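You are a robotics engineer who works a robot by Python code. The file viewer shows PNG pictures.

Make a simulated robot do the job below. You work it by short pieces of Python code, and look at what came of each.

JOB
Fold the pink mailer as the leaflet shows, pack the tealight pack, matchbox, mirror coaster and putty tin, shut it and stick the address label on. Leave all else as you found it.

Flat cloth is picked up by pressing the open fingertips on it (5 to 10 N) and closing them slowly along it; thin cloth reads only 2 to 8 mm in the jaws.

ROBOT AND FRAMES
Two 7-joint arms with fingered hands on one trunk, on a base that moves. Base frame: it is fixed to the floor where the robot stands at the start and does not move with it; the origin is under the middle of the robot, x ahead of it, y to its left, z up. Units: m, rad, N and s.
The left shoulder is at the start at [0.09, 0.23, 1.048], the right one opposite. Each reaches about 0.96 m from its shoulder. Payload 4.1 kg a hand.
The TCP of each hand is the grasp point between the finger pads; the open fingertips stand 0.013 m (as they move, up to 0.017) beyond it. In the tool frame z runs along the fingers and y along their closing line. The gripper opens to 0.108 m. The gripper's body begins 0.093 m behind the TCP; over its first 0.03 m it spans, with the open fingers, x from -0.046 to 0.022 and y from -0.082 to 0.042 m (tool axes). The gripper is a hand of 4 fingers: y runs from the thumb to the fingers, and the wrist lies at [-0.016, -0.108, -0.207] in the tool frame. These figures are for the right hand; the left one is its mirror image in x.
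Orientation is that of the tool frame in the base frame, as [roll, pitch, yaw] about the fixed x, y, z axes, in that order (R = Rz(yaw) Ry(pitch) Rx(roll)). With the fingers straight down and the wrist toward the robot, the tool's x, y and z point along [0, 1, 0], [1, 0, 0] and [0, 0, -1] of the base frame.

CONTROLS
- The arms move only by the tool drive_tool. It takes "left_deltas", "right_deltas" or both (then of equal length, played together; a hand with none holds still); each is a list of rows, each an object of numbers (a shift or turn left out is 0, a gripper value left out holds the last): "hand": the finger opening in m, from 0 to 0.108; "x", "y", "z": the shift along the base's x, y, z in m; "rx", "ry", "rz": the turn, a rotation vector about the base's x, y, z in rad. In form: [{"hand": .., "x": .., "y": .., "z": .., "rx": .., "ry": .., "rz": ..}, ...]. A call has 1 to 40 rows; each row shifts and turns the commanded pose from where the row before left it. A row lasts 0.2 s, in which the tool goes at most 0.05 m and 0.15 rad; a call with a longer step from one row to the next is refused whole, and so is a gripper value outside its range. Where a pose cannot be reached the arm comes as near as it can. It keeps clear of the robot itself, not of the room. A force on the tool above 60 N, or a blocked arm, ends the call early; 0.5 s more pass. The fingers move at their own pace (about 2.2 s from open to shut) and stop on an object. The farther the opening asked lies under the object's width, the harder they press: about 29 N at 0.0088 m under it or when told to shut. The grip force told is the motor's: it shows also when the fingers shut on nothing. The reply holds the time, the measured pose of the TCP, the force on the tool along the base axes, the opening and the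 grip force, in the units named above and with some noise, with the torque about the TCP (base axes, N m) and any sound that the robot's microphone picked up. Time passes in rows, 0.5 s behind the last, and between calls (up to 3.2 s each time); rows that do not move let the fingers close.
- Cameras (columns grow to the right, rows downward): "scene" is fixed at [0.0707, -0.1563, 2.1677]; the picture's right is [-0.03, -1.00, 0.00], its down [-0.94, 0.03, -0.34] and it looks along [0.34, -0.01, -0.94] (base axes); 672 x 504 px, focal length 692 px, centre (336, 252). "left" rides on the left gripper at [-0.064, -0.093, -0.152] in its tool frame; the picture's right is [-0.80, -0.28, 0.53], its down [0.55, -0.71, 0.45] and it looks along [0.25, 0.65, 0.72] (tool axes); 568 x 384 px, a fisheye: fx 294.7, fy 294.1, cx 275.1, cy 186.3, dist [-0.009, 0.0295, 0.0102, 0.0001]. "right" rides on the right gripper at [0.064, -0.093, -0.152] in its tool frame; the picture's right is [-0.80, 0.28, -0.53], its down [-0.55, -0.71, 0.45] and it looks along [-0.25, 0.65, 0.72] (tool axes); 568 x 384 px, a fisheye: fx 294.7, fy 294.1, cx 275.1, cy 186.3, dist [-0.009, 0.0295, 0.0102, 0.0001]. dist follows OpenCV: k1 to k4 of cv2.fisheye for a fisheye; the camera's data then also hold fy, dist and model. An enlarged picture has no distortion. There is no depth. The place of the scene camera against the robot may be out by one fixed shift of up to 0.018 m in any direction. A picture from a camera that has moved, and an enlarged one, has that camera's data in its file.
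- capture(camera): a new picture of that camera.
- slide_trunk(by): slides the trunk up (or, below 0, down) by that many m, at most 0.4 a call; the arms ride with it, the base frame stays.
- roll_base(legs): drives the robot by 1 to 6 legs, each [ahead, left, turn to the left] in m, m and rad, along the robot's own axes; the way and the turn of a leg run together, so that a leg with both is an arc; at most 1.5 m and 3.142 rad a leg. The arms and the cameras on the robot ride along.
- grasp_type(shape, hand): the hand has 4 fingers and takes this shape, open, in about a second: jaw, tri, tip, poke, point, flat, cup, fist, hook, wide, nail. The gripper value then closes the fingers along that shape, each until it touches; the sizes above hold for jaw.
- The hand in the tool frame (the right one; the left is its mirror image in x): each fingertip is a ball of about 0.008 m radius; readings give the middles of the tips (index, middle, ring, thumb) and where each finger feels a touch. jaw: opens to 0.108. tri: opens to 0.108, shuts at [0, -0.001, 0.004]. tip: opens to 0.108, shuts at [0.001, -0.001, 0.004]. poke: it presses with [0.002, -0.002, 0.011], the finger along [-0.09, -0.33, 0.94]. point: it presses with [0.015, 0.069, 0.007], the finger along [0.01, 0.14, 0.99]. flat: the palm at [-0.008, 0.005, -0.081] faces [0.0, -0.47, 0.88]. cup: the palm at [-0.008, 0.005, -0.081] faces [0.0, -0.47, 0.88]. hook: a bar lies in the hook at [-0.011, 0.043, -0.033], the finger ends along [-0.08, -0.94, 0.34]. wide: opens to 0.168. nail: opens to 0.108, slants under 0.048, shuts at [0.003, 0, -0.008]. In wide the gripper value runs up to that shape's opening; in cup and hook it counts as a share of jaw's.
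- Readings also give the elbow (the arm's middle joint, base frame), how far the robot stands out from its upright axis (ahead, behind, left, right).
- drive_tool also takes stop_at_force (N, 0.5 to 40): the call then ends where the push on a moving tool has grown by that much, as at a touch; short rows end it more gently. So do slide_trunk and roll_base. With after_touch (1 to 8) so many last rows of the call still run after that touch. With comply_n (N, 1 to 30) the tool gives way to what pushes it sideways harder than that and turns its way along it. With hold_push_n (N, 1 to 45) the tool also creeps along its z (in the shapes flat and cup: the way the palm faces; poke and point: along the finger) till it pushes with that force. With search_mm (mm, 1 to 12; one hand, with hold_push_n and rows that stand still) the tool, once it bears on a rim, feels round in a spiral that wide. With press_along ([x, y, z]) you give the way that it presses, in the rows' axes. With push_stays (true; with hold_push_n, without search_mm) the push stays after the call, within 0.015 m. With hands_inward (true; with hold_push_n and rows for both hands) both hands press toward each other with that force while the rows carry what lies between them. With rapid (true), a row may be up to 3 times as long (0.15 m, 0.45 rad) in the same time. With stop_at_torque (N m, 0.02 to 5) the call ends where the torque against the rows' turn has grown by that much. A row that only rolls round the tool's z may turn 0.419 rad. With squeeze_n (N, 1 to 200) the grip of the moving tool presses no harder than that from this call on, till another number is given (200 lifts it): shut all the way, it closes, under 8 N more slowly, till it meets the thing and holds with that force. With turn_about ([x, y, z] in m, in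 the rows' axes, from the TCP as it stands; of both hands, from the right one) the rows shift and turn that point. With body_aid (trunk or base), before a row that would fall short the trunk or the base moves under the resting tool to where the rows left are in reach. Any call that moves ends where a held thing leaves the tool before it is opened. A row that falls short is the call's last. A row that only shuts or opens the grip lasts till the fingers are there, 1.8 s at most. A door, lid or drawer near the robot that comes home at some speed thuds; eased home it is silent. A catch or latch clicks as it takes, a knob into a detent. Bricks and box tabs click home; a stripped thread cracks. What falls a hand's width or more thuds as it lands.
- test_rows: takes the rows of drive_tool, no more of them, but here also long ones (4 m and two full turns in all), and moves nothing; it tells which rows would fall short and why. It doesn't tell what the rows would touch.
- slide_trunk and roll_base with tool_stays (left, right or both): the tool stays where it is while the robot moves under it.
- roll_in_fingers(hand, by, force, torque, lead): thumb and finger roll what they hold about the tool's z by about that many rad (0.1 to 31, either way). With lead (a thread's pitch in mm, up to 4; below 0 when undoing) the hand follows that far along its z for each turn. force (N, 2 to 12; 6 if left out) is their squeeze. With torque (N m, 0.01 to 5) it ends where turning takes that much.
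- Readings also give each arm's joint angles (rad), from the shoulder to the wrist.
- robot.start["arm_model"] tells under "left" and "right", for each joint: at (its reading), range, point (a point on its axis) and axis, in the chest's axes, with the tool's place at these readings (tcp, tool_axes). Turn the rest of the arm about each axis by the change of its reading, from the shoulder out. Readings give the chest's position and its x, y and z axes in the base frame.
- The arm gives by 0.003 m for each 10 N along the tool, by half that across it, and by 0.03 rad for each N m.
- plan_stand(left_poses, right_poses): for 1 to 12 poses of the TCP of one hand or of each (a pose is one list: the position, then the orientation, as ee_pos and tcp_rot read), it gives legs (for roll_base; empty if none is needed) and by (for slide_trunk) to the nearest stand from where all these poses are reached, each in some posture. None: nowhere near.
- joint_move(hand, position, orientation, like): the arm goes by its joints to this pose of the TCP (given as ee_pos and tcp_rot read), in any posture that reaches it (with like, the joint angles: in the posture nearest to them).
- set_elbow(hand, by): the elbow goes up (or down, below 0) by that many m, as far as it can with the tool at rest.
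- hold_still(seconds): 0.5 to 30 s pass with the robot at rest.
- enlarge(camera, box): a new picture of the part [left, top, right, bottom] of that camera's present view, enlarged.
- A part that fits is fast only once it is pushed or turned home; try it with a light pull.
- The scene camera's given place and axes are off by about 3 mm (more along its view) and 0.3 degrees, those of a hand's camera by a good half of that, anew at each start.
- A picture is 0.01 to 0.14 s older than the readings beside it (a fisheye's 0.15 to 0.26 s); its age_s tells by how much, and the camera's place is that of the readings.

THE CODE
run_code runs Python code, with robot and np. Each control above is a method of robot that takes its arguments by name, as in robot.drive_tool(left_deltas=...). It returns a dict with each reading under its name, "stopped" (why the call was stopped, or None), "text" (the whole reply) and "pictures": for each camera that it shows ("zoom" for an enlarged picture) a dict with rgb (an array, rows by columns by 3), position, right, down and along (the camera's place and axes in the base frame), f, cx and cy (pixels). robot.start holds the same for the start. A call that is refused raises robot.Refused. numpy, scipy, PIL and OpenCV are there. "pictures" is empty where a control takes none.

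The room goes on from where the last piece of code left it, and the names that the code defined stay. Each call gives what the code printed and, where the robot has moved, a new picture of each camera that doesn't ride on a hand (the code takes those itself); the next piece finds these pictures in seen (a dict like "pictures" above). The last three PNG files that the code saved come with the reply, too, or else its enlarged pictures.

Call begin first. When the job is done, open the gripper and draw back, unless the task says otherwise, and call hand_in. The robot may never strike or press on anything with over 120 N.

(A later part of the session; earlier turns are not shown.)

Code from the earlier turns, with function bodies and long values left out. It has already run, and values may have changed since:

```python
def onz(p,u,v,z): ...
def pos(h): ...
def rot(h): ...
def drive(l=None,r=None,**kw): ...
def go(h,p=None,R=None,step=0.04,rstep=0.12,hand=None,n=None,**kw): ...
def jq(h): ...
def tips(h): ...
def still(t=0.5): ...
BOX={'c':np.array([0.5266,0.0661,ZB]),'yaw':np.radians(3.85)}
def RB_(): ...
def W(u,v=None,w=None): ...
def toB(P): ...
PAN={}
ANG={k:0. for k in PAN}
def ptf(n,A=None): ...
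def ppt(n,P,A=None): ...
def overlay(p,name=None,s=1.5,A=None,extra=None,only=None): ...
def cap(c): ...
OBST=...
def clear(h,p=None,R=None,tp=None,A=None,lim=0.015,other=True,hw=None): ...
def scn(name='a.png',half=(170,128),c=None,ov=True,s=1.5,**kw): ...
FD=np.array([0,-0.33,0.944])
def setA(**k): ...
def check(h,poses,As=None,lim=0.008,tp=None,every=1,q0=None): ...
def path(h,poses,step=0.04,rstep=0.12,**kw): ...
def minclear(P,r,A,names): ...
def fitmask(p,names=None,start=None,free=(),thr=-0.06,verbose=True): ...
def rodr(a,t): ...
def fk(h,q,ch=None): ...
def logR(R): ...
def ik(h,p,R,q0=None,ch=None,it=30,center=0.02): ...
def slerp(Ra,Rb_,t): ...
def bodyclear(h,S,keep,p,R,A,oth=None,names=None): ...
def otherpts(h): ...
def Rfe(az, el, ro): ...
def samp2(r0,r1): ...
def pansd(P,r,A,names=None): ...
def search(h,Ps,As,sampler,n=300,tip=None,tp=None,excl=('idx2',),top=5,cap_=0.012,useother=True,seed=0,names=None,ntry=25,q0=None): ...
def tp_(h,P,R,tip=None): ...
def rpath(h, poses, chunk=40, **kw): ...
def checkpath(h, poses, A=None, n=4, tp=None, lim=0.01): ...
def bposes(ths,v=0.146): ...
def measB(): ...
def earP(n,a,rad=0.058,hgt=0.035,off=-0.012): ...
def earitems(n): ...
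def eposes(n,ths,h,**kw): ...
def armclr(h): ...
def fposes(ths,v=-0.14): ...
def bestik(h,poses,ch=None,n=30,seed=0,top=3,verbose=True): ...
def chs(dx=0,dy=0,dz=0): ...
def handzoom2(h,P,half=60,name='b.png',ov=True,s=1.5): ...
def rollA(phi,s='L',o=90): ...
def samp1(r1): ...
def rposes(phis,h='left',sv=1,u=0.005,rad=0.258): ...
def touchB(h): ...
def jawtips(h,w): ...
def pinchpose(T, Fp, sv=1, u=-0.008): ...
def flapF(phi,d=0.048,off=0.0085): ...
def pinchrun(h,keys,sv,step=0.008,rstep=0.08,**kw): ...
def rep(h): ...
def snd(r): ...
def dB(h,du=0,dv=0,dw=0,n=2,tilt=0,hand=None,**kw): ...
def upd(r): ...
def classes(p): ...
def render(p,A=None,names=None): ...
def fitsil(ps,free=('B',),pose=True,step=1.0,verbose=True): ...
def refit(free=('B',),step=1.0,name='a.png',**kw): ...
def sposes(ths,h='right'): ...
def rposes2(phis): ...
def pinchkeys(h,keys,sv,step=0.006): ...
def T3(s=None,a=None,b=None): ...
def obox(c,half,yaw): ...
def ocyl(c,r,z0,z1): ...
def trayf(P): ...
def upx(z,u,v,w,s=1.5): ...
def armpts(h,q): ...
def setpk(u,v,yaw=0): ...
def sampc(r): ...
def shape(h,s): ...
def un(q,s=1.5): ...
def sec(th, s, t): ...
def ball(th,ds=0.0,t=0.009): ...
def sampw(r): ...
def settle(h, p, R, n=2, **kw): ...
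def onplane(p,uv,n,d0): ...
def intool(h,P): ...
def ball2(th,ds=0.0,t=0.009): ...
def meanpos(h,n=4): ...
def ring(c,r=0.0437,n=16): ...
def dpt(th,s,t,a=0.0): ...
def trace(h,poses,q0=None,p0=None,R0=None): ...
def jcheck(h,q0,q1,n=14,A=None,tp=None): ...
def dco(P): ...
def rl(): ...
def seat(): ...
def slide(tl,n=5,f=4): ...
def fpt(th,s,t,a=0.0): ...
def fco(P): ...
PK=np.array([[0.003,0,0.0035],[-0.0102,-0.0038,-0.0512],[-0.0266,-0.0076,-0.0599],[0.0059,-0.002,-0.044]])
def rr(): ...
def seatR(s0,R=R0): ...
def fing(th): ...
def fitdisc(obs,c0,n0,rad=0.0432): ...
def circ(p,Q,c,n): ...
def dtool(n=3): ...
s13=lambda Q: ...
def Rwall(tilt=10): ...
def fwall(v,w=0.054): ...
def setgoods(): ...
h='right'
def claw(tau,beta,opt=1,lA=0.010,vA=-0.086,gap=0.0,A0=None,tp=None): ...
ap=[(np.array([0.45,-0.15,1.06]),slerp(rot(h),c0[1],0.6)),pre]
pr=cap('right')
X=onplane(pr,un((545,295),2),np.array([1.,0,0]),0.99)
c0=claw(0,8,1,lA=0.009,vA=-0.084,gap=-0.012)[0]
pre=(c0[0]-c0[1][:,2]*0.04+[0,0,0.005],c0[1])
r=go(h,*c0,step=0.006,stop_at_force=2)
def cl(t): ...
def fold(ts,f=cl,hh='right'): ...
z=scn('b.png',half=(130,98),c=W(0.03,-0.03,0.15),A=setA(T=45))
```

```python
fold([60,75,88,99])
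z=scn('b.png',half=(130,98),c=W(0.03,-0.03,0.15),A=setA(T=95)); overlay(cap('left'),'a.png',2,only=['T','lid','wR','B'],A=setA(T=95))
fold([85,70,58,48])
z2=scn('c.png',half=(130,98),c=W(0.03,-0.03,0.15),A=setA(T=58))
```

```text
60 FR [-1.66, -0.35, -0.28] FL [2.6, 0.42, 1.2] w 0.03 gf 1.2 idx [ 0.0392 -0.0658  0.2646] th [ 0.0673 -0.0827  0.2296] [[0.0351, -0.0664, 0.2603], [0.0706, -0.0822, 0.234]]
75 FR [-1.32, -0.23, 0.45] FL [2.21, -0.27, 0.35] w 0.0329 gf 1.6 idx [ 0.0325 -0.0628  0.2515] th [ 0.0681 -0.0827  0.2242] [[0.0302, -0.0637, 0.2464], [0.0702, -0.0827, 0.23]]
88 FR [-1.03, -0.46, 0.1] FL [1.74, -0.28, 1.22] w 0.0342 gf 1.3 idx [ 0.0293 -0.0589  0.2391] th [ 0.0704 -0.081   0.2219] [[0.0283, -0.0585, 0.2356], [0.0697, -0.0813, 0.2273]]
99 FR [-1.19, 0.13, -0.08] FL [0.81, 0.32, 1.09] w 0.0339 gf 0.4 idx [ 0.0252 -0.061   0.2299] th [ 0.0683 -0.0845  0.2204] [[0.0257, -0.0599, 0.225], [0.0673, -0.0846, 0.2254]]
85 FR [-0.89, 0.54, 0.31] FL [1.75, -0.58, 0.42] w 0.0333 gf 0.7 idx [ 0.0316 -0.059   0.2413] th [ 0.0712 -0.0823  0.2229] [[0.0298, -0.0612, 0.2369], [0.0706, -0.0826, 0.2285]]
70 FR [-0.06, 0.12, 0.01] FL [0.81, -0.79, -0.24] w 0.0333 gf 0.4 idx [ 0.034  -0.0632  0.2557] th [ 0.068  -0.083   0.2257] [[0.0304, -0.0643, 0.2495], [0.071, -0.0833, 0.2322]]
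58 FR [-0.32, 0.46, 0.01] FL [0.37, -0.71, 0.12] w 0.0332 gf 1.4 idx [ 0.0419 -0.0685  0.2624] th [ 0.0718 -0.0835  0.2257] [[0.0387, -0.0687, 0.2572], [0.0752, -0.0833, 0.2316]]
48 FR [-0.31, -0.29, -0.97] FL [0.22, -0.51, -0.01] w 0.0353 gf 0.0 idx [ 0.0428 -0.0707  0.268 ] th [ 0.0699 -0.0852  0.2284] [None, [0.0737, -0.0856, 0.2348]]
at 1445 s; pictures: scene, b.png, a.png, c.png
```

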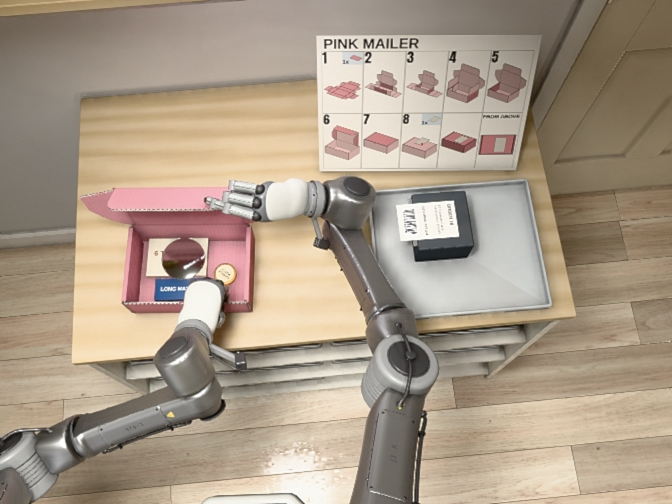

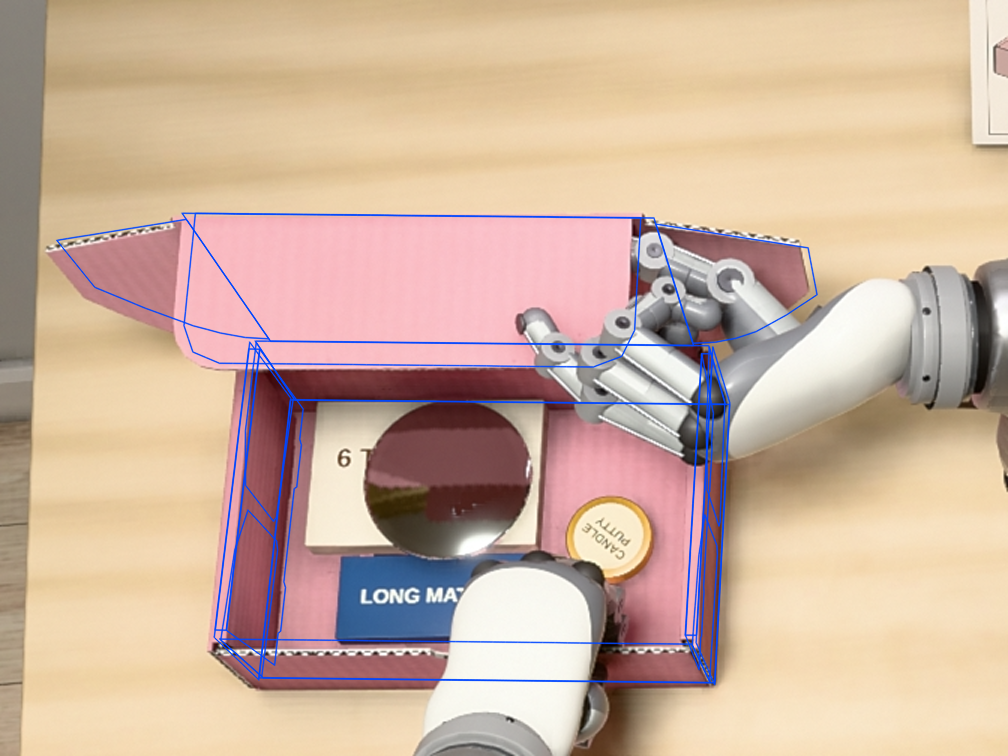

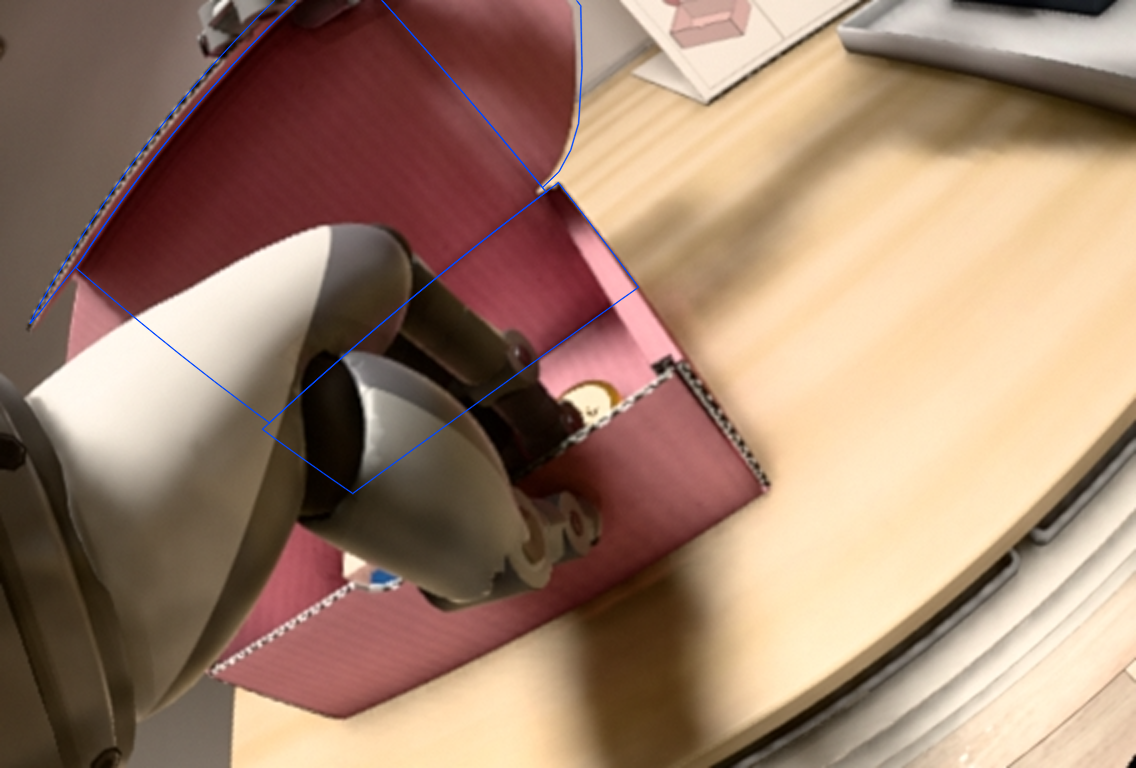

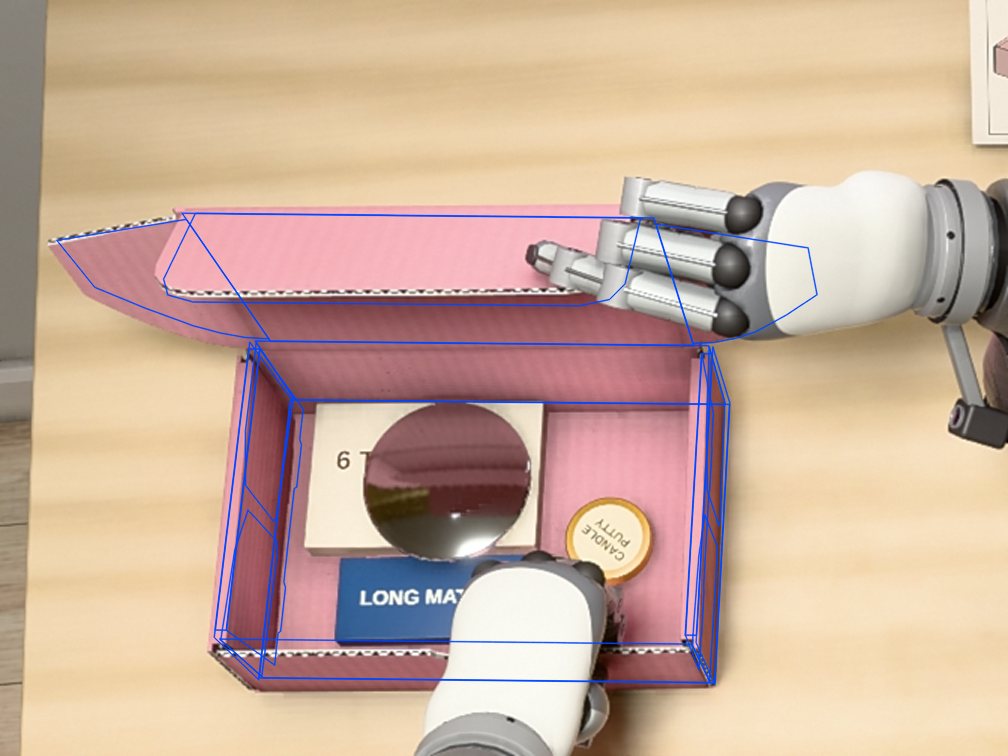

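```python
c1=claw(57,21,1,lA=0.012,vA=-0.084,gap=-0.008)[0]; r=go(h,*c1,step=0.005)
r=go(h,c1[0]+RB_()@[-0.012,-0.055,0.006],step=0.012); r=go(h,pos(h)+RB_()@[0.0,-0.07,0.02],step=0.03); shape(h,'poke')
ANG['T']=58
z=scn(name=None,half=(130,98),c=W(0.03,0,0.13)); pr=cap('right'); fitsil([z],free=('B','lid','T'),step=0.6); overlay(z,'b.png'); overlay(pr,'a.png',2); overlay(cap('left'),'c.png',2,only=['T','lid','wR','B','oR'])
```

```text
sil [0.5122 0.1222] -0.0076 {'B': np.float64(87.5), 'lid': np.float64(1.3), 'T': np.float64(57.9)}
at 1452 s; pictures: scene, b.png, a.png, c.png
```

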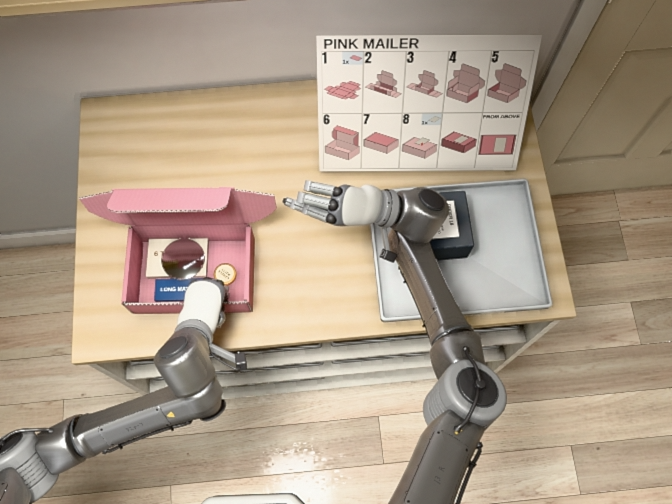

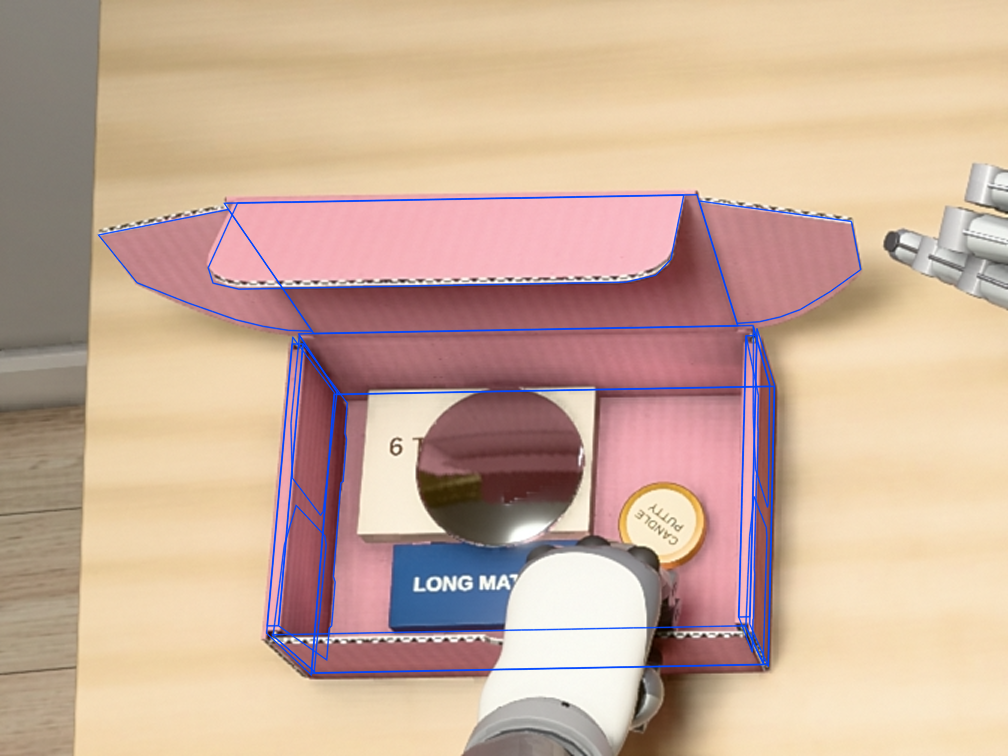

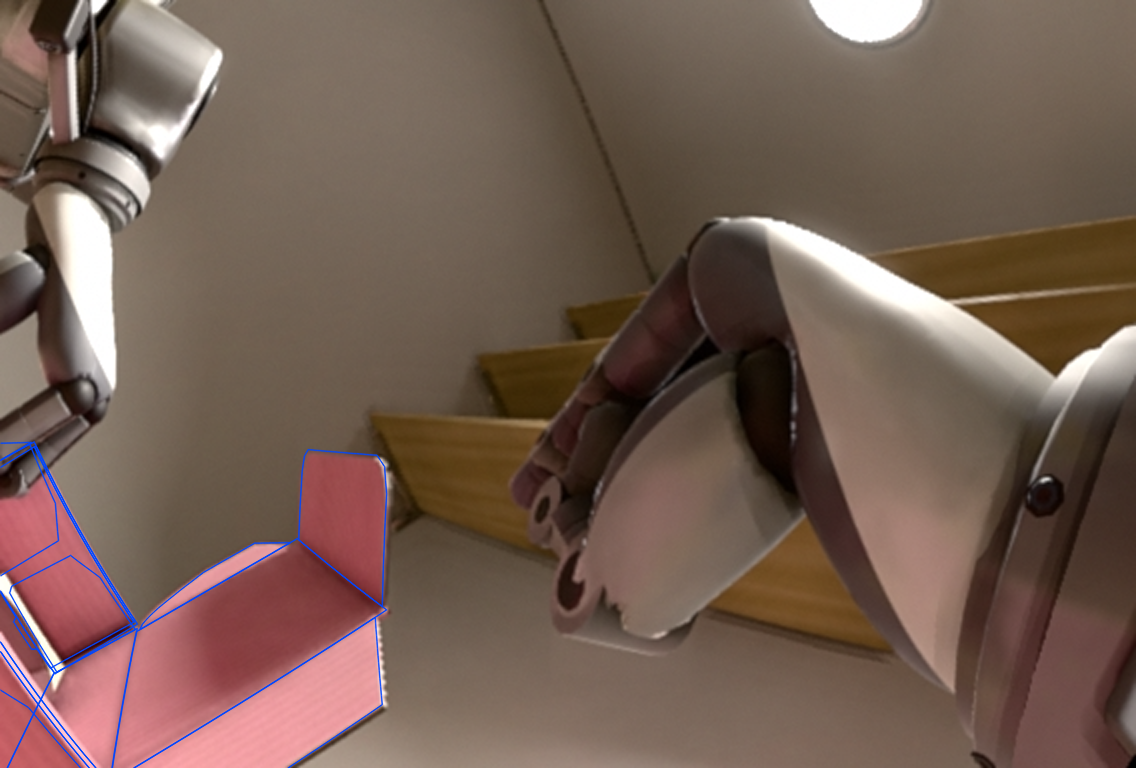

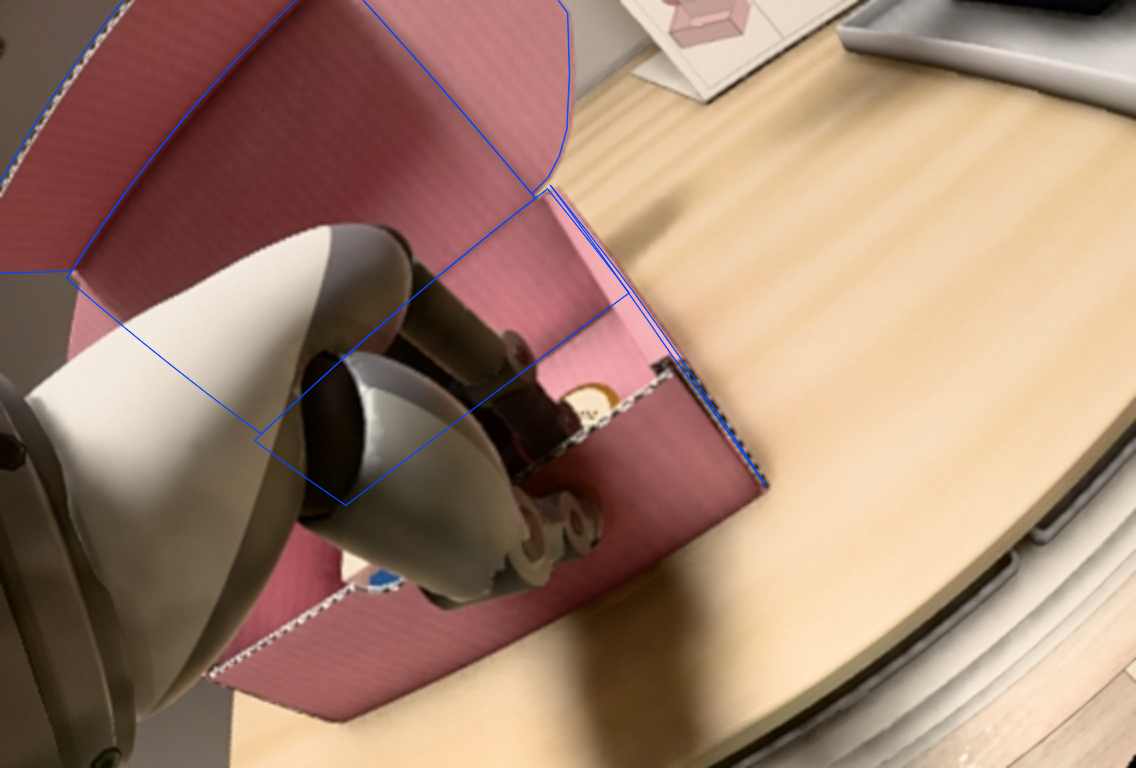

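```python
print({k:(v if not hasattr(v,'shape') else v.shape) for k,v in PAN.items()})
setgoods()
scn('a.png')
```

```text
{'base': {'par': None, 'poly': array([[-0.0769, -0.1178,  0.    ],
       [ 0.0769, -0.1178,  0.    ],
       [ 0.0769,  0.1178,  0.    ],
       [-0.0769,  0.1178,  0.    ]]), 'hp': None, 'ax': None}, 'F': {'par': 'base', 'poly': array([[-0.0769, -0.1155,  0.    ],
       [-0.1546, -0.1155,  0.    ],
       [-0.1546,  0.1155,  0.    ],
       [-0.0769,  0.1155,  0.    ]]), 'hp': array([-0.0769,  0.    ,  0.    ]), 'ax': array([0., 1., 0.])}, 'B': {'par': 'base', 'poly': array([[ 0.0769, -0.1155,  0.    ],
       [ 0.1546, -0.1155,  0.    ],
       [ 0.1546,  0.1155,  0.    ],
       [ 0.0769,  0.1155,  0.    ]]), 'hp': array([0.0769, 0.    , 0.    ]), 'ax': array([ 0., -1.,  0.])}, 'eFL': {'par': 'F', 'poly': array([[-0.0799,  0.1155,  0.    ],
       [-0.0799,  0.1836,  0.    ],
       [-0.0838,  0.1873,  0.    ],
       [-0.1369,  0.1873,  0.    ],
       [-0.1493,  0.1627,  0.    ],
       [-0.1528,  0.1155,  0.    ]]), 'hp': array([0.    , 0.1155, 0.    ]), 'ax': array([1., 0., 0.])}, 'eBL': {'par': 'B', 'poly': array([[0.0799, 0.1155, 0.    ],
       [0.0799, 0.1836, 0.    ],
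       [0.0838, 0.1873, 0.    ],
       [0.1369, 0.1873, 0.    ],
       [0.1493, 0.1627, 0.    ],
       [0.1528, 0.1155, 0.    ]]), 'hp': array([0.    , 0.1155, 0.    ]), 'ax': array([1., 0., 0.])}, 'oL': {'par': 'base', 'poly': array([[-0.0779,  0.1178,  0.    ],
       [ 0.0779,  0.1178,  0.    ],
       [ 0.0779,  0.197 ,  0.    ],
       [-0.0779,  0.197 ,  0.    ]]), 'hp': array([0.    , 0.1178, 0.    ]), 'ax': array([1., 0., 0.])}, 'sL': {'par': 'oL', 'poly': array([[-0.0741,  0.197 ,  0.    ],
       [ 0.0741,  0.197 ,  0.    ],
       [ 0.0741,  0.2024,  0.    ],
       [-0.0741,  0.2024,  0.    ]]), 'hp': array([0.   , 0.197, 0.   ]), 'ax': array([1., 0., 0.])}, 'iL': {'par': 'sL', 'poly': array([[-0.0741,  0.2024,  0.    ],
       [ 0.0741,  0.2024,  0.    ],
       [ 0.0707,  0.2788,  0.    ],
       [ 0.0536,  0.2788,  0.    ],
       [ 0.0516,  0.2824,  0.    ],
       [ 0.0278,  0.2824,  0.    ],
       [ 0.0258,  0.2788,  0.    ],
       [-0.0258,  0.2788,  0.    ],
       [-0.0278,  0.2824,  0.    ],
       [-0.0516,  0.2824,  0.    ],
       [-0.0536,  0.2788,  0.    ],
       [-0.0707,  0.2788,  0.    ]]), 'hp': array([0.    , 0.2024, 0.    ]), 'ax': array([1., 0., 0.])}, 'eFR': {'par': 'F', 'poly': array([[-0.0799, -0.1155,  0.    ],
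       [-0.0799, -0.1836,  0.    ],
       [-0.0838, -0.1873,  0.    ],
       [-0.1369, -0.1873,  0.    ],
       [-0.1493, -0.1627,  0.    ],
       [-0.1528, -0.1155,  0.    ]]), 'hp': array([ 0.    , -0.1155,  0.    ]), 'ax': array([-1.,  0.,  0.])}, 'eBR': {'par': 'B', 'poly': array([[ 0.0799, -0.1155,  0.    ],
       [ 0.0799, -0.1836,  0.    ],
       [ 0.0838, -0.1873,  0.    ],
       [ 0.1369, -0.1873,  0.    ],
       [ 0.1493, -0.1627,  0.    ],
       [ 0.1528, -0.1155,  0.    ]]), 'hp': array([ 0.    , -0.1155,  0.    ]), 'ax': array([-1.,  0.,  0.])}, 'oR': {'par': 'base', 'poly': array([[-0.0779, -0.1178,  0.    ],
       [ 0.0779, -0.1178,  0.    ],
       [ 0.0779, -0.197 ,  0.    ],
       [-0.0779, -0.197 ,  0.    ]]), 'hp': array([ 0.    , -0.1178,  0.    ]), 'ax': array([-1.,  0.,  0.])}, 'sR': {'par': 'oR', 'poly': array([[-0.0741, -0.197 ,  0.    ],
       [ 0.0741, -0.197 ,  0.    ],
       [ 0.0741, -0.2024,  0.    ],
       [-0.0741, -0.2024,  0.    ]]), 'hp': array([ 0.   , -0.197,  0.   ]), 'ax': array([-1.,  0.,  0.])}, 'iR': {'par': 'sR', 'poly': array([[-0.0741, -0.2024,  0.    ],
       [ 0.0741, -0.2024,  0.    ],
       [ 0.0707, -0.2788,  0.    ],
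       [ 0.0536, -0.2788,  0.    ],
       [ 0.0516, -0.2824,  0.    ],
       [ 0.0278, -0.2824,  0.    ],
       [ 0.0258, -0.2788,  0.    ],
       [-0.0258, -0.2788,  0.    ],
       [-0.0278, -0.2824,  0.    ],
       [-0.0516, -0.2824,  0.    ],
       [-0.0536, -0.2788,  0.    ],
       [-0.0707, -0.2788,  0.    ]]), 'hp': array([ 0.    , -0.2024,  0.    ]), 'ax': array([-1.,  0.,  0.])}, 'lid': {'par': 'B', 'poly': array([[ 0.1546, -0.1078,  0.    ],
       [ 0.3043, -0.1078,  0.    ],
       [ 0.3043,  0.1078,  0.    ],
       [ 0.1546,  0.1078,  0.    ]]), 'hp': array([0.1546, 0.    , 0.    ]), 'ax': array([ 0., -1.,  0.])}, 'wL': {'par': 'lid', 'poly': array([[0.1577, 0.1078, 0.    ],
       [0.1592, 0.1193, 0.    ],
       [0.1647, 0.1304, 0.    ],
       [0.1734, 0.1414, 0.    ],
       [0.195 , 0.1587, 0.    ],
       [0.2199, 0.1756, 0.    ],
       [0.2737, 0.1756, 0.    ],
       [0.2979, 0.1078, 0.    ]]), 'hp': array([0.    , 0.1078, 0.    ]), 'ax': array([1., 0., 0.])}, 'wR': {'par': 'lid', 'poly': array([[ 0.1577, -0.1078,  0.    ],
       [ 0.1592, -0.1193,  0.    ],
       [ 0.1647, -0.1304,  0.    ],
       [ 0.1734, -0.1414,  0.    ],
       [ 0.195 , -0.1587,  0.    ],
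       [ 0.2199, -0.1756,  0.    ],
       [ 0.2737, -0.1756,  0.    ],
       [ 0.2979, -0.1078,  0.    ]]), 'hp': array([ 0.    , -0.1078,  0.    ]), 'ax': array([-1.,  0.,  0.])}, 'T': {'par': 'lid', 'poly': array([[ 0.3043,  0.1017,  0.    ],
       [ 0.3582,  0.1017,  0.    ],
       [ 0.3706,  0.0965,  0.    ],
       [ 0.3758,  0.084 ,  0.    ],
       [ 0.3758, -0.084 ,  0.    ],
       [ 0.3706, -0.0965,  0.    ],
       [ 0.3582, -0.1017,  0.    ],
       [ 0.3043, -0.1017,  0.    ]]), 'hp': array([0.3043, 0.    , 0.    ]), 'ax': array([ 0., -1.,  0.])}}
at 1452 s; pictures: a.png
```

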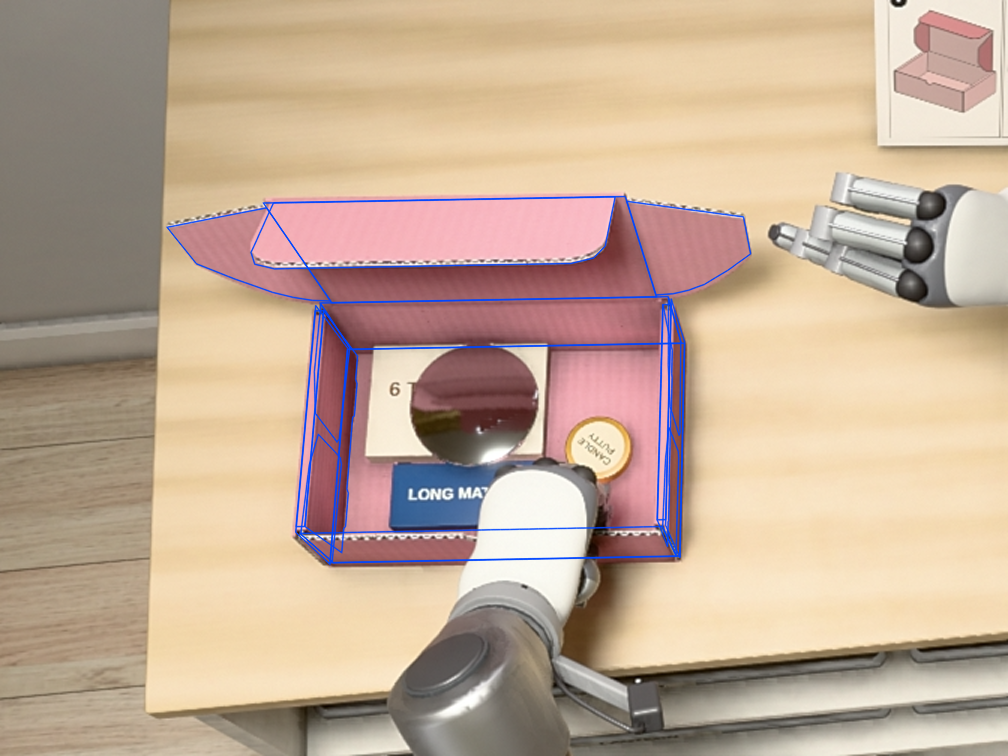

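```python
def lamw(th):
    return np.interp(th,[-10,0,18,35,60,90,130],[0,0,11,8,5,0,-5])
def wingA(side,th,k=1.0):
    return setA(**{side:max(th,0),'lid':ANG['lid']+k*lamw(th)})
def wingP(side,th,fu=0.226,d=0.052,gap=0.0,k=1.0):
    sg=-1 if side=='wR' else 1
    return ppt(side,[fu,sg*(0.1078+d),-0.002-0.0075-gap],wingA(side,th,k))
ths=np.linspace(0,132,8)
Ps=[wingP('wR',t) for t in ths]; As=[wingA('wR',t) for t in ths]
print(np.round(toB(np.array(Ps)),3))
print(toB(pos('right')),np.round(jq('right'),2),toB(rot('right')@FD+BOX['c']))
res=search('right',Ps,As,samp2([(90,140),(-50,10),(-90,90)],[(50,110),(-45,10),(-90,90)]),n=400,tp=PK,top=8)
```

```text
[[ 0.091 -0.16   0.149]
 [ 0.061 -0.16   0.147]
 [ 0.048 -0.155  0.146]
 [ 0.037 -0.144  0.146]
 [ 0.031 -0.13   0.148]
 [ 0.03  -0.113  0.151]
 [ 0.034 -0.096  0.153]
 [ 0.043 -0.08   0.153]]
[ 0.0377 -0.2098  0.2719] [ 0.85  0.7  -0.92  0.89  0.07  1.43  0.66] [ 0.4263  0.789  -0.4426]
clear 0.005 margin 0.86 arm 0.042 True [122. -33.  81.  94. -27.  53.] [ 1.02  0.72 -1.45  0.9   0.26  0.77  2.  ]
clear 0.004 margin 0.66 arm 0.060 True [117. -32.  84.  64. -44. -31.] [ 1.    0.79 -1.44  1.1   0.34  0.54  1.97]
clear 0.002 margin 0.91 arm 0.045 True [116. -48.  73.  99. -15.  63.] [ 1.01  0.79 -1.4   1.07  0.19  0.56  1.79]
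clear 0.008 margin 0.25 arm 0.030 True [137. -32.  87. 104. -20.  57.] [ 1.16  0.45 -2.02  0.29  0.59  1.29  2.14]
clear 0.003 margin 0.55 arm 0.034 True [111. -25.  77.  90. -41.   8.] [ 0.87  0.73 -1.26  1.08  0.41  0.59  1.85]
clear 0.003 margin 0.57 arm 0.019 True [106.   7.  84.  87. -11.  87.] [ 0.75  0.62 -1.14  1.06  0.68  0.67  2.  ]
clear 0.004 margin 0.86 arm 0.012 True [109.   4.  84.  83. -30.  17.] [ 0.8   0.64 -1.22  1.02  0.63  0.71  2.06]
clear 0.006 margin 0.34 arm -0.003 True [123. -24.  71.  72. -21.  71.] [ 1.01  0.46 -1.49  0.38  0.39  1.23  2.  ]
at 1452 s; pictures: none, as the robot has not moved
```

```python
def Rw_(t,a=(125,-30,80),b=(80,-28,45)):
    return slerp(Rfe(*a),Rfe(*b),np.clip(t/132,0,1))
def wpose(th,**k): return tp_('right',wingP('wR',th,**k),Rw_(th))
poses=[wpose(t) for t in ths]
check('right',poses,As,lim=0.025,tp=PK)
appr=[tp_('right',W(0.115,-0.23,0.21),Rw_(0)),wpose(0,gap=0.02)]
print(checkpath('right',appr,tp=PK,lim=0.03))
q=trace('right',appr+poses)
print(checkpath('right',appr+poses,A=[ANG,ANG]+As,tp=PK,lim=0.02))
```

```text
0  mg0.69@4 {'wR': (-2, 'idx2')}
1  mg1.03@4 {'wR': (-2, 'idx2')}
2  mg1.18@4 {'wR': (-2, 'idx2')}
3  mg1.17@2 {'wR': (-1, 'idx2')}
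4  mg1.10@2 {'wR': (-1, 'idx2')}
5  mg1.01@2 {'wR': (-1, 'idx2')}
6  mg0.89@2 {'wR': (-1, 'idx2')}
7  mg0.78@2 {'wR': (-1, 'idx2')}
path right {'wR': (18, 'idx2', 1)} margin 0.42 arm 0.021  
True
[ 0.626 -0.112  1.031] [ 1.11  0.67 -1.54  0.51  0.28  1.16  2.17] err 0.000 mg 0.47
[ 0.623 -0.042  0.97 ] [ 1.08  0.52 -1.59  0.45  0.36  1.09  2.07] err 0.000 mg 0.42
[ 0.603 -0.042  0.97 ] [ 1.04  0.65 -1.51  0.73  0.29  0.94  2.04] err 0.000 mg 0.69
[ 0.572 -0.042  0.968] [ 0.92  0.77 -1.35  1.07  0.29  0.71  1.87] err 0.000 mg 1.04
[ 0.56  -0.037  0.967] [ 0.81  0.79 -1.22  1.22  0.32  0.58  1.71] err 0.000 mg 1.19
[ 0.548 -0.026  0.967] [ 0.7   0.77 -1.07  1.34  0.34  0.47  1.55] err 0.000 mg 1.17
[ 0.542 -0.012  0.969] [ 0.6   0.71 -0.94  1.41  0.33  0.38  1.4 ] err 0.000 mg 1.10
[0.541 0.005 0.972] [ 0.52  0.61 -0.82  1.45  0.31  0.32  1.27] err 0.000 mg 1.01
[0.545 0.022 0.974] [ 0.47  0.5  -0.72  1.44  0.28  0.3   1.15] err 0.000 mg 0.90
[0.555 0.038 0.974] [ 0.44  0.38 -0.64  1.4   0.25  0.31  1.03] err 0.000 mg 0.78
path right {'wR': (-2, 'idx2', 2)} margin 0.42 arm 0.021  
False
at 1452 s; pictures: none, as the robot has not moved
```

```python
def armrep(h,q,A=None):
    Pa,ra=armpts(h,q); d={k:round(float((f(Pa)-ra).min()),3) for k,f in OBST.items()}
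    k=sorted(d,key=d.get)[:2]; oth=otherpts(h)
    return [(a,d[a]) for a in k],round(float((np.linalg.norm(Pa[:,None]-oth[0],axis=2)-ra[:,None]-oth[1]).min()),3)
for a in [(125,-30,80),(115,-32,80),(112,-35,85),(108,-35,85)]:
    R=Rfe(*a); p,_=tp_('right',wingP('wR',0,gap=0.012),R); q,ep,er=ik('right',p,R,jq('right'),it=80)
    print(a,np.round(q,2),armrep('right',q),clear('right',*tp_('right',wingP('wR',0),R),PK,None,0.03))
```

```text
(125, -30, 80) [ 1.05  0.58 -1.51  0.58  0.28  1.02  2.07] ([('label', 0.022), ('peel', 0.036)], 0.219) {'wR': (-2, 'idx2')}
(115, -32, 80) [ 0.98  0.74 -1.39  1.    0.33  0.61  1.93] ([('label', 0.054), ('peel', 0.065)], 0.239) {'wR': (-2, 'idx2')}
(112, -35, 85) [ 0.99  0.82 -1.39  1.2   0.41  0.35  1.88] ([('label', 0.089), ('peel', 0.098)], 0.222) {'wR': (-2, 'idx2')}
(108, -35, 85) [ 0.93  0.83 -1.3   1.29  0.47  0.22  1.79] ([('label', 0.103), ('peel', 0.112)], 0.205) {'wR': (-2, 'idx2')}
at 1452 s; pictures: none, as the robot has not moved
```

```python
def Rw_(t,a=(114,-35,83),b=(78,-30,50)):
    return slerp(Rfe(*a),Rfe(*b),np.clip(t/132,0,1))
appr=[tp_('right',W(0.110,-0.22,0.21),Rw_(0)),wpose(0,gap=0.015)]
ok=checkpath('right',appr,tp=PK,lim=0.03)
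check('right',[wpose(t) for t in ths],As,lim=0.025,tp=PK)
if ok:
    r=rpath('right',appr,step=0.03); snd(r)
    settle('right',*wpose(0,gap=0.012)); r=still(1.0)
    print(r['left_mean force'],r['right_mean force'],toB(tips('right')[0]))
    scn('a.png'); handzoom2('right',wingP('wR',0),half=130,name='b.png')
```

```text
path right {'wR': (11, 'th1', 1)} margin 0.66 arm 0.052  
0  mg1.12@7 {'wR': (-2, 'idx2')}
1  mg1.13@4 {'wR': (-2, 'idx2')}
2  mg1.05@4 {'wR': (-2, 'idx2')}
3  mg0.98@4 {'wR': (-2, 'idx2')}
4  mg0.95@4 {'wR': (-1, 'idx2')}
5  mg0.94@2 {'wR': (-1, 'idx2')}
6  mg0.83@2 {'wR': (-1, 'idx2')}
7  mg0.72@2 {'wR': (-1, 'idx2'), 'other': (37, 'th0', 'palm')}
[-0.31, -0.32, 0.0] [0.17, -0.08, 0.24] [ 0.1024 -0.1607  0.1483]
at 1458 s; pictures: scene, a.png, b.png
```

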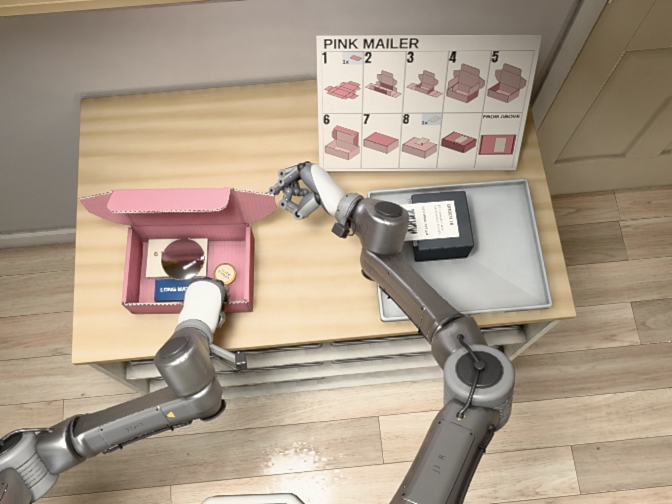

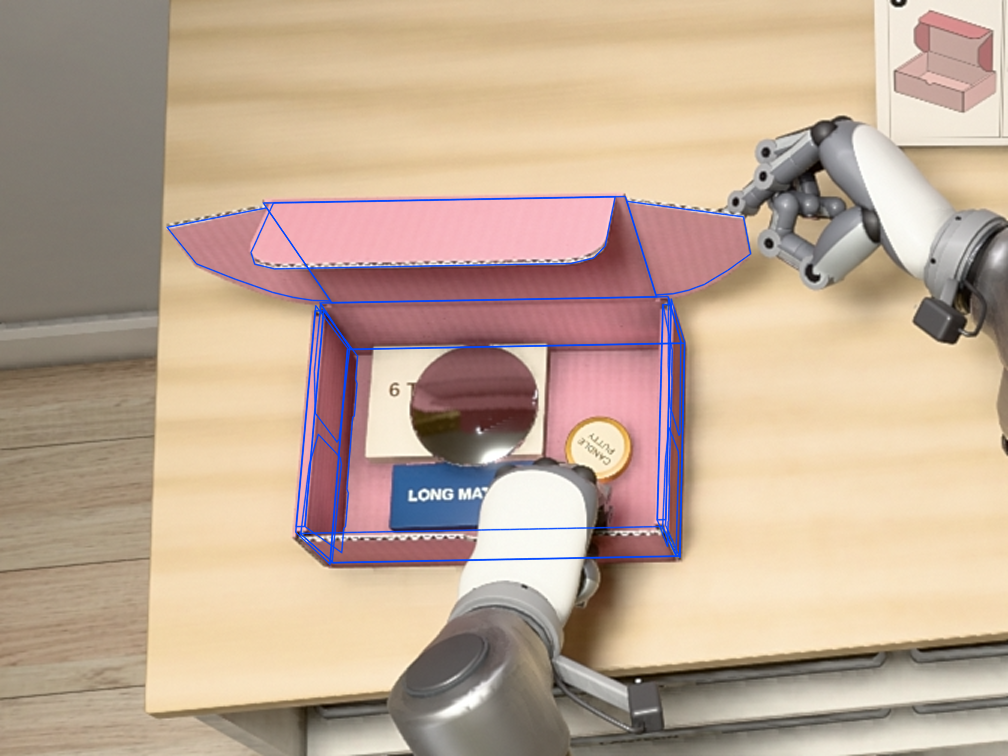

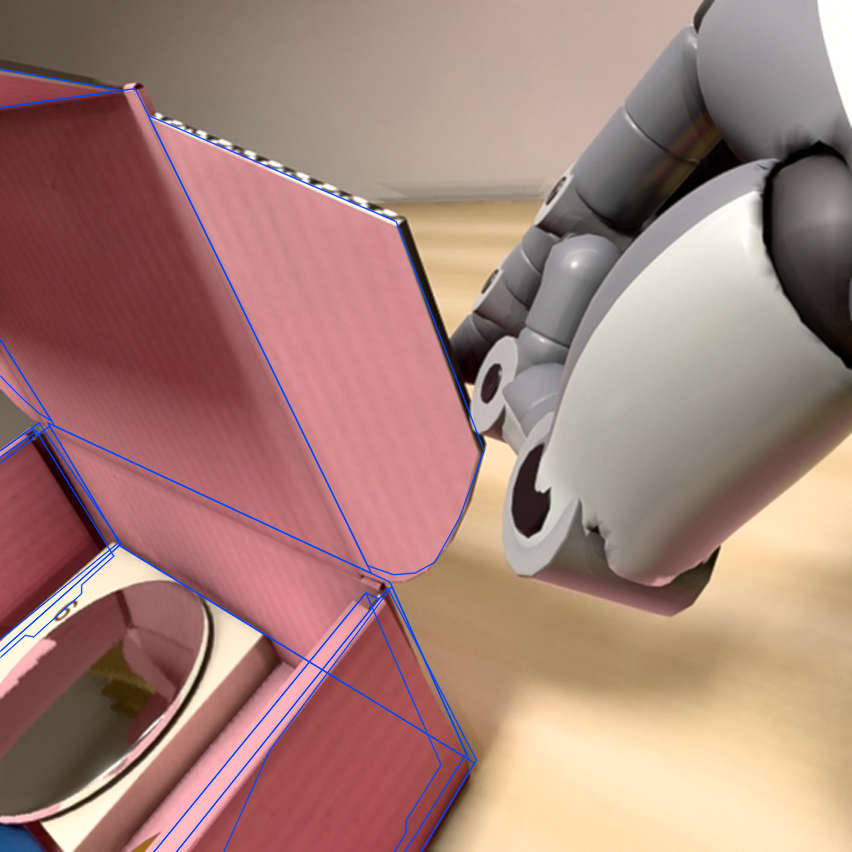

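```python
r=drive(l=[{'z':-0.0012}]); r=still(0.6); print(r['left_mean force'])
def wfold(ts,f=wpose,hh='right'):
    for t in ts:
        r=rpath(hh,[f(t)],step=0.005,rstep=0.06); snd(r); r=still(0.5); T=toB(tips(hh))
        print(t,'FR',r['right_mean force'],'FL',r['left_mean force'],'idx',np.round(T[0],4),[None if a is None else a.tolist() for a in touchB(hh)][::3])
        if np.linalg.norm(r[hh+'_mean force'])>7: break
wfold([0,6,12,18,25])
z=scn('a.png',A=wingA('wR',25)); handzoom2('right',wingP('wR',20),half=150,name='b.png',ov=False)
```

```text
[-0.15, -0.24, 2.11]
0 FR [0.28, -0.13, 0.08] FL [-0.16, -0.24, 2.03] idx [ 0.0913 -0.1596  0.146 ] []
6 FR [0.61, -0.06, -0.13] FL [-0.8, 0.03, 2.4] idx [ 0.0822 -0.1611  0.1491] [[0.0749, -0.1609, 0.149], None]
12 FR [0.9, -0.07, 0.01] FL [-0.74, -0.59, 1.9] idx [ 0.0699 -0.1604  0.1471] [[0.0637, -0.1597, 0.1471], None]
18 FR [1.13, -1.01, 0.04] FL [-0.4, 0.64, 2.17] idx [ 0.0579 -0.1615  0.148 ] [[0.0514, -0.1602, 0.1463], None]
25 FR [1.07, -0.57, 0.8] FL [-0.43, -0.22, 2.01] idx [ 0.0603 -0.1575  0.1442] [[0.0544, -0.1569, 0.1437], None]
at 1468 s; pictures: scene, a.png, b.png
```

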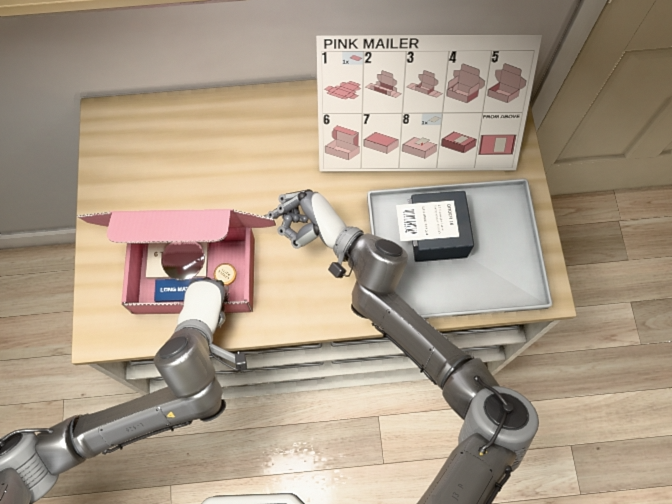

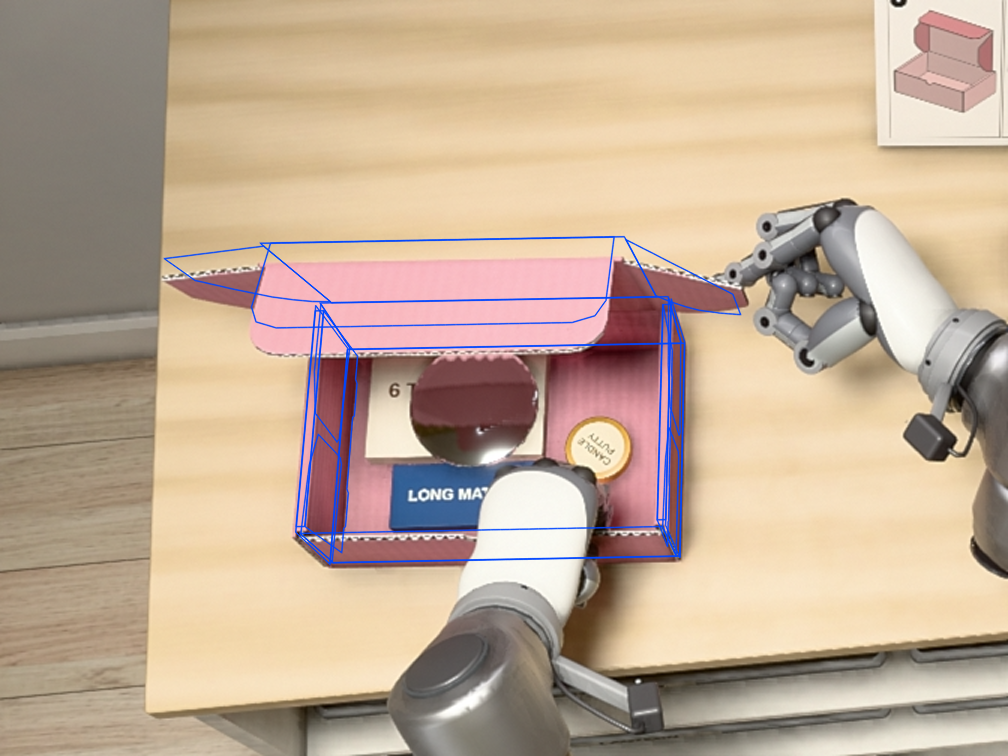

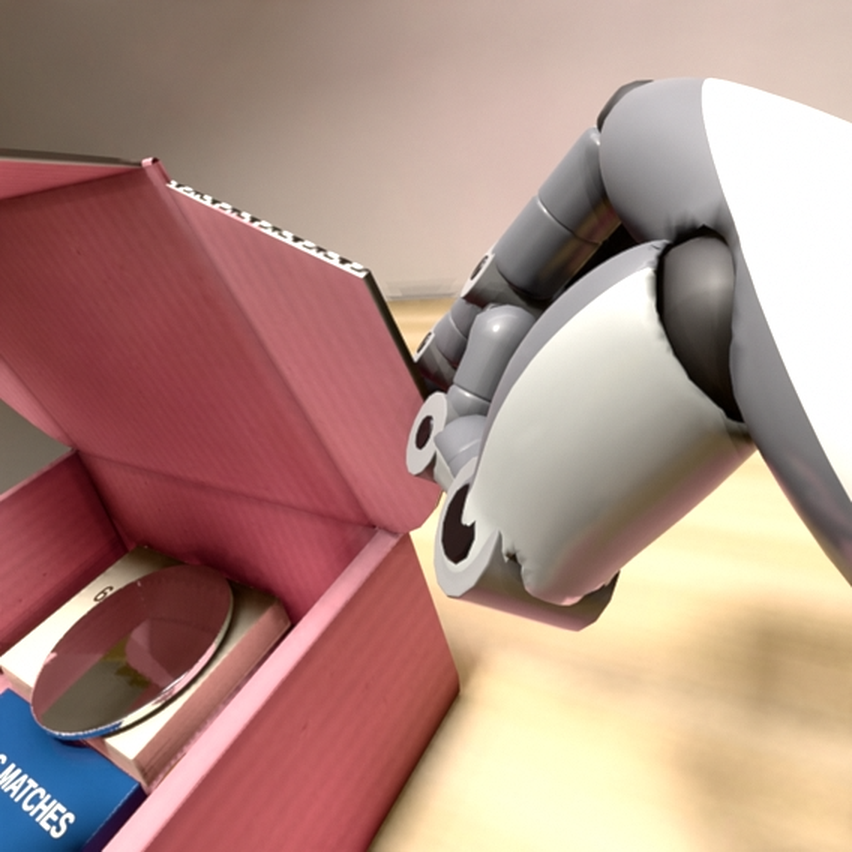

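```python
A0=dict(ANG); B0=dict(c=BOX['c'].copy(),yaw=BOX['yaw'])
ANG.update(lid=15,wR=14)
z=scn(name=None,c=W(0.01,0,0.05)); fitsil(z,('lid','wR','T'),pose=False); overlay(z,'a.png')
r=still(2.0); print(r['right_mean force'],r['left_mean force'],touchB('right'))
```

```text
sil [0.5122 0.1222] -0.0076 {'lid': np.float64(16.8), 'wR': np.float64(14.1), 'T': np.float64(53.5)}
[1.47, -0.05, 0.07] [-0.98, 0.11, 1.7] [array([ 0.0505, -0.1574,  0.1431]), None, None, None]
at 1471 s; pictures: scene, a.png
```

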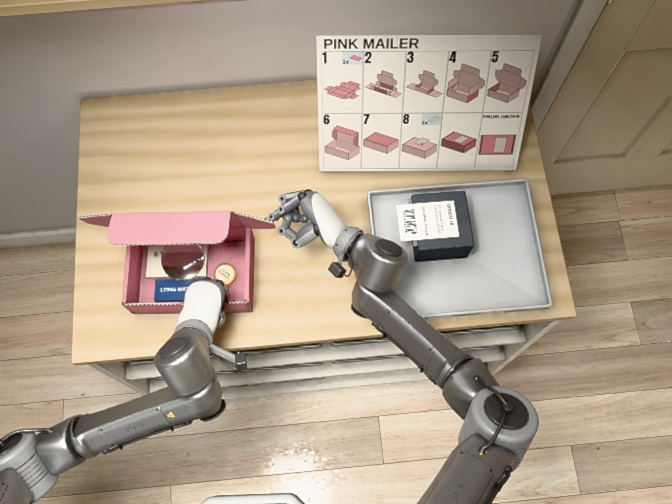

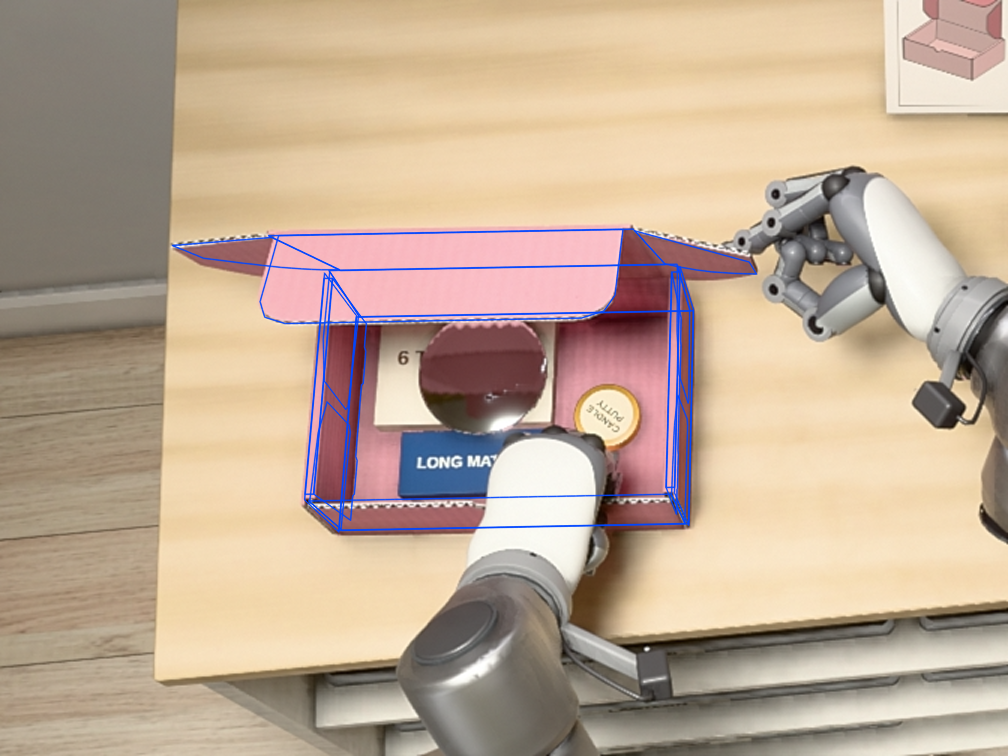

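```python
def wloc(side,P,A=None):
    Rn,t=ptf(side,A); return np.round((toB(P)-t)@Rn,4)
print(wloc('wR',tips('right')[0]))
LID0=A0['lid']
def wp2(th,lam,fu=0.226,d=0.051,side='wR',Rf=None,hh='right',gap=0):
    sg=-1 if side=='wR' else 1
    A=setA(**{side:th,'lid':lam}); return tp_(hh,ppt(side,[fu,sg*(0.1078+d),-0.009-gap],A),(Rf or Rw_)(th))
print(clear('left',A=setA(lid=26),lim=0.04))
def wstep(th,lam,hh='right',side='wR',fit=True,**k):
    r=rpath(hh,[wp2(th,lam,hh=hh,side=side,**k)],step=0.004,rstep=0.06); snd(r); r=still(1.0)
    ANG.update({side:th,'lid':lam})
    if fit:
        z=scn(name=None,c=W(0.01,0,0.05)); fitsil(z,('lid',side),pose=False,step=0.7)
    else: z=None
    print((th,lam),'FR',r['right_mean force'],'FL',r['left_mean force'],'tip',wloc(side,tips(hh)[0]),[None if a is None else a.tolist() for a in touchB(hh)][::3]); return z
for th,lam in [(21,19),(29,20)]: z=wstep(th,lam)
overlay(z,'a.png')
```

```text
[ 0.2244 -0.1589 -0.0066]
{'F': (-5, 'mid2'), 'eFR': (32, 'idx1'), 'oR': (34, 'idx1'), 'sR': (27, 'idx1'), 'iR': (26, 'idx1')}
sil [0.5122 0.1222] -0.0076 {'lid': np.float64(20.5), 'wR': np.float64(28.4)}
(21, 19) FR [2.35, -0.09, -0.35] FL [-2.37, 0.43, 1.73] tip [ 0.2311 -0.1653 -0.0094] [[0.0324, -0.1594, 0.1429], None]
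sil [0.5122 0.1222] -0.0076 {'lid': np.float64(19.4), 'wR': np.float64(32.3)}
(29, 20) FR [1.49, -1.53, 1.5] FL [-1.73, -0.16, 1.67] tip [ 0.2264 -0.1632 -0.0093] [[0.032, -0.1556, 0.139], None]
at 1475 s; pictures: scene, a.png
```

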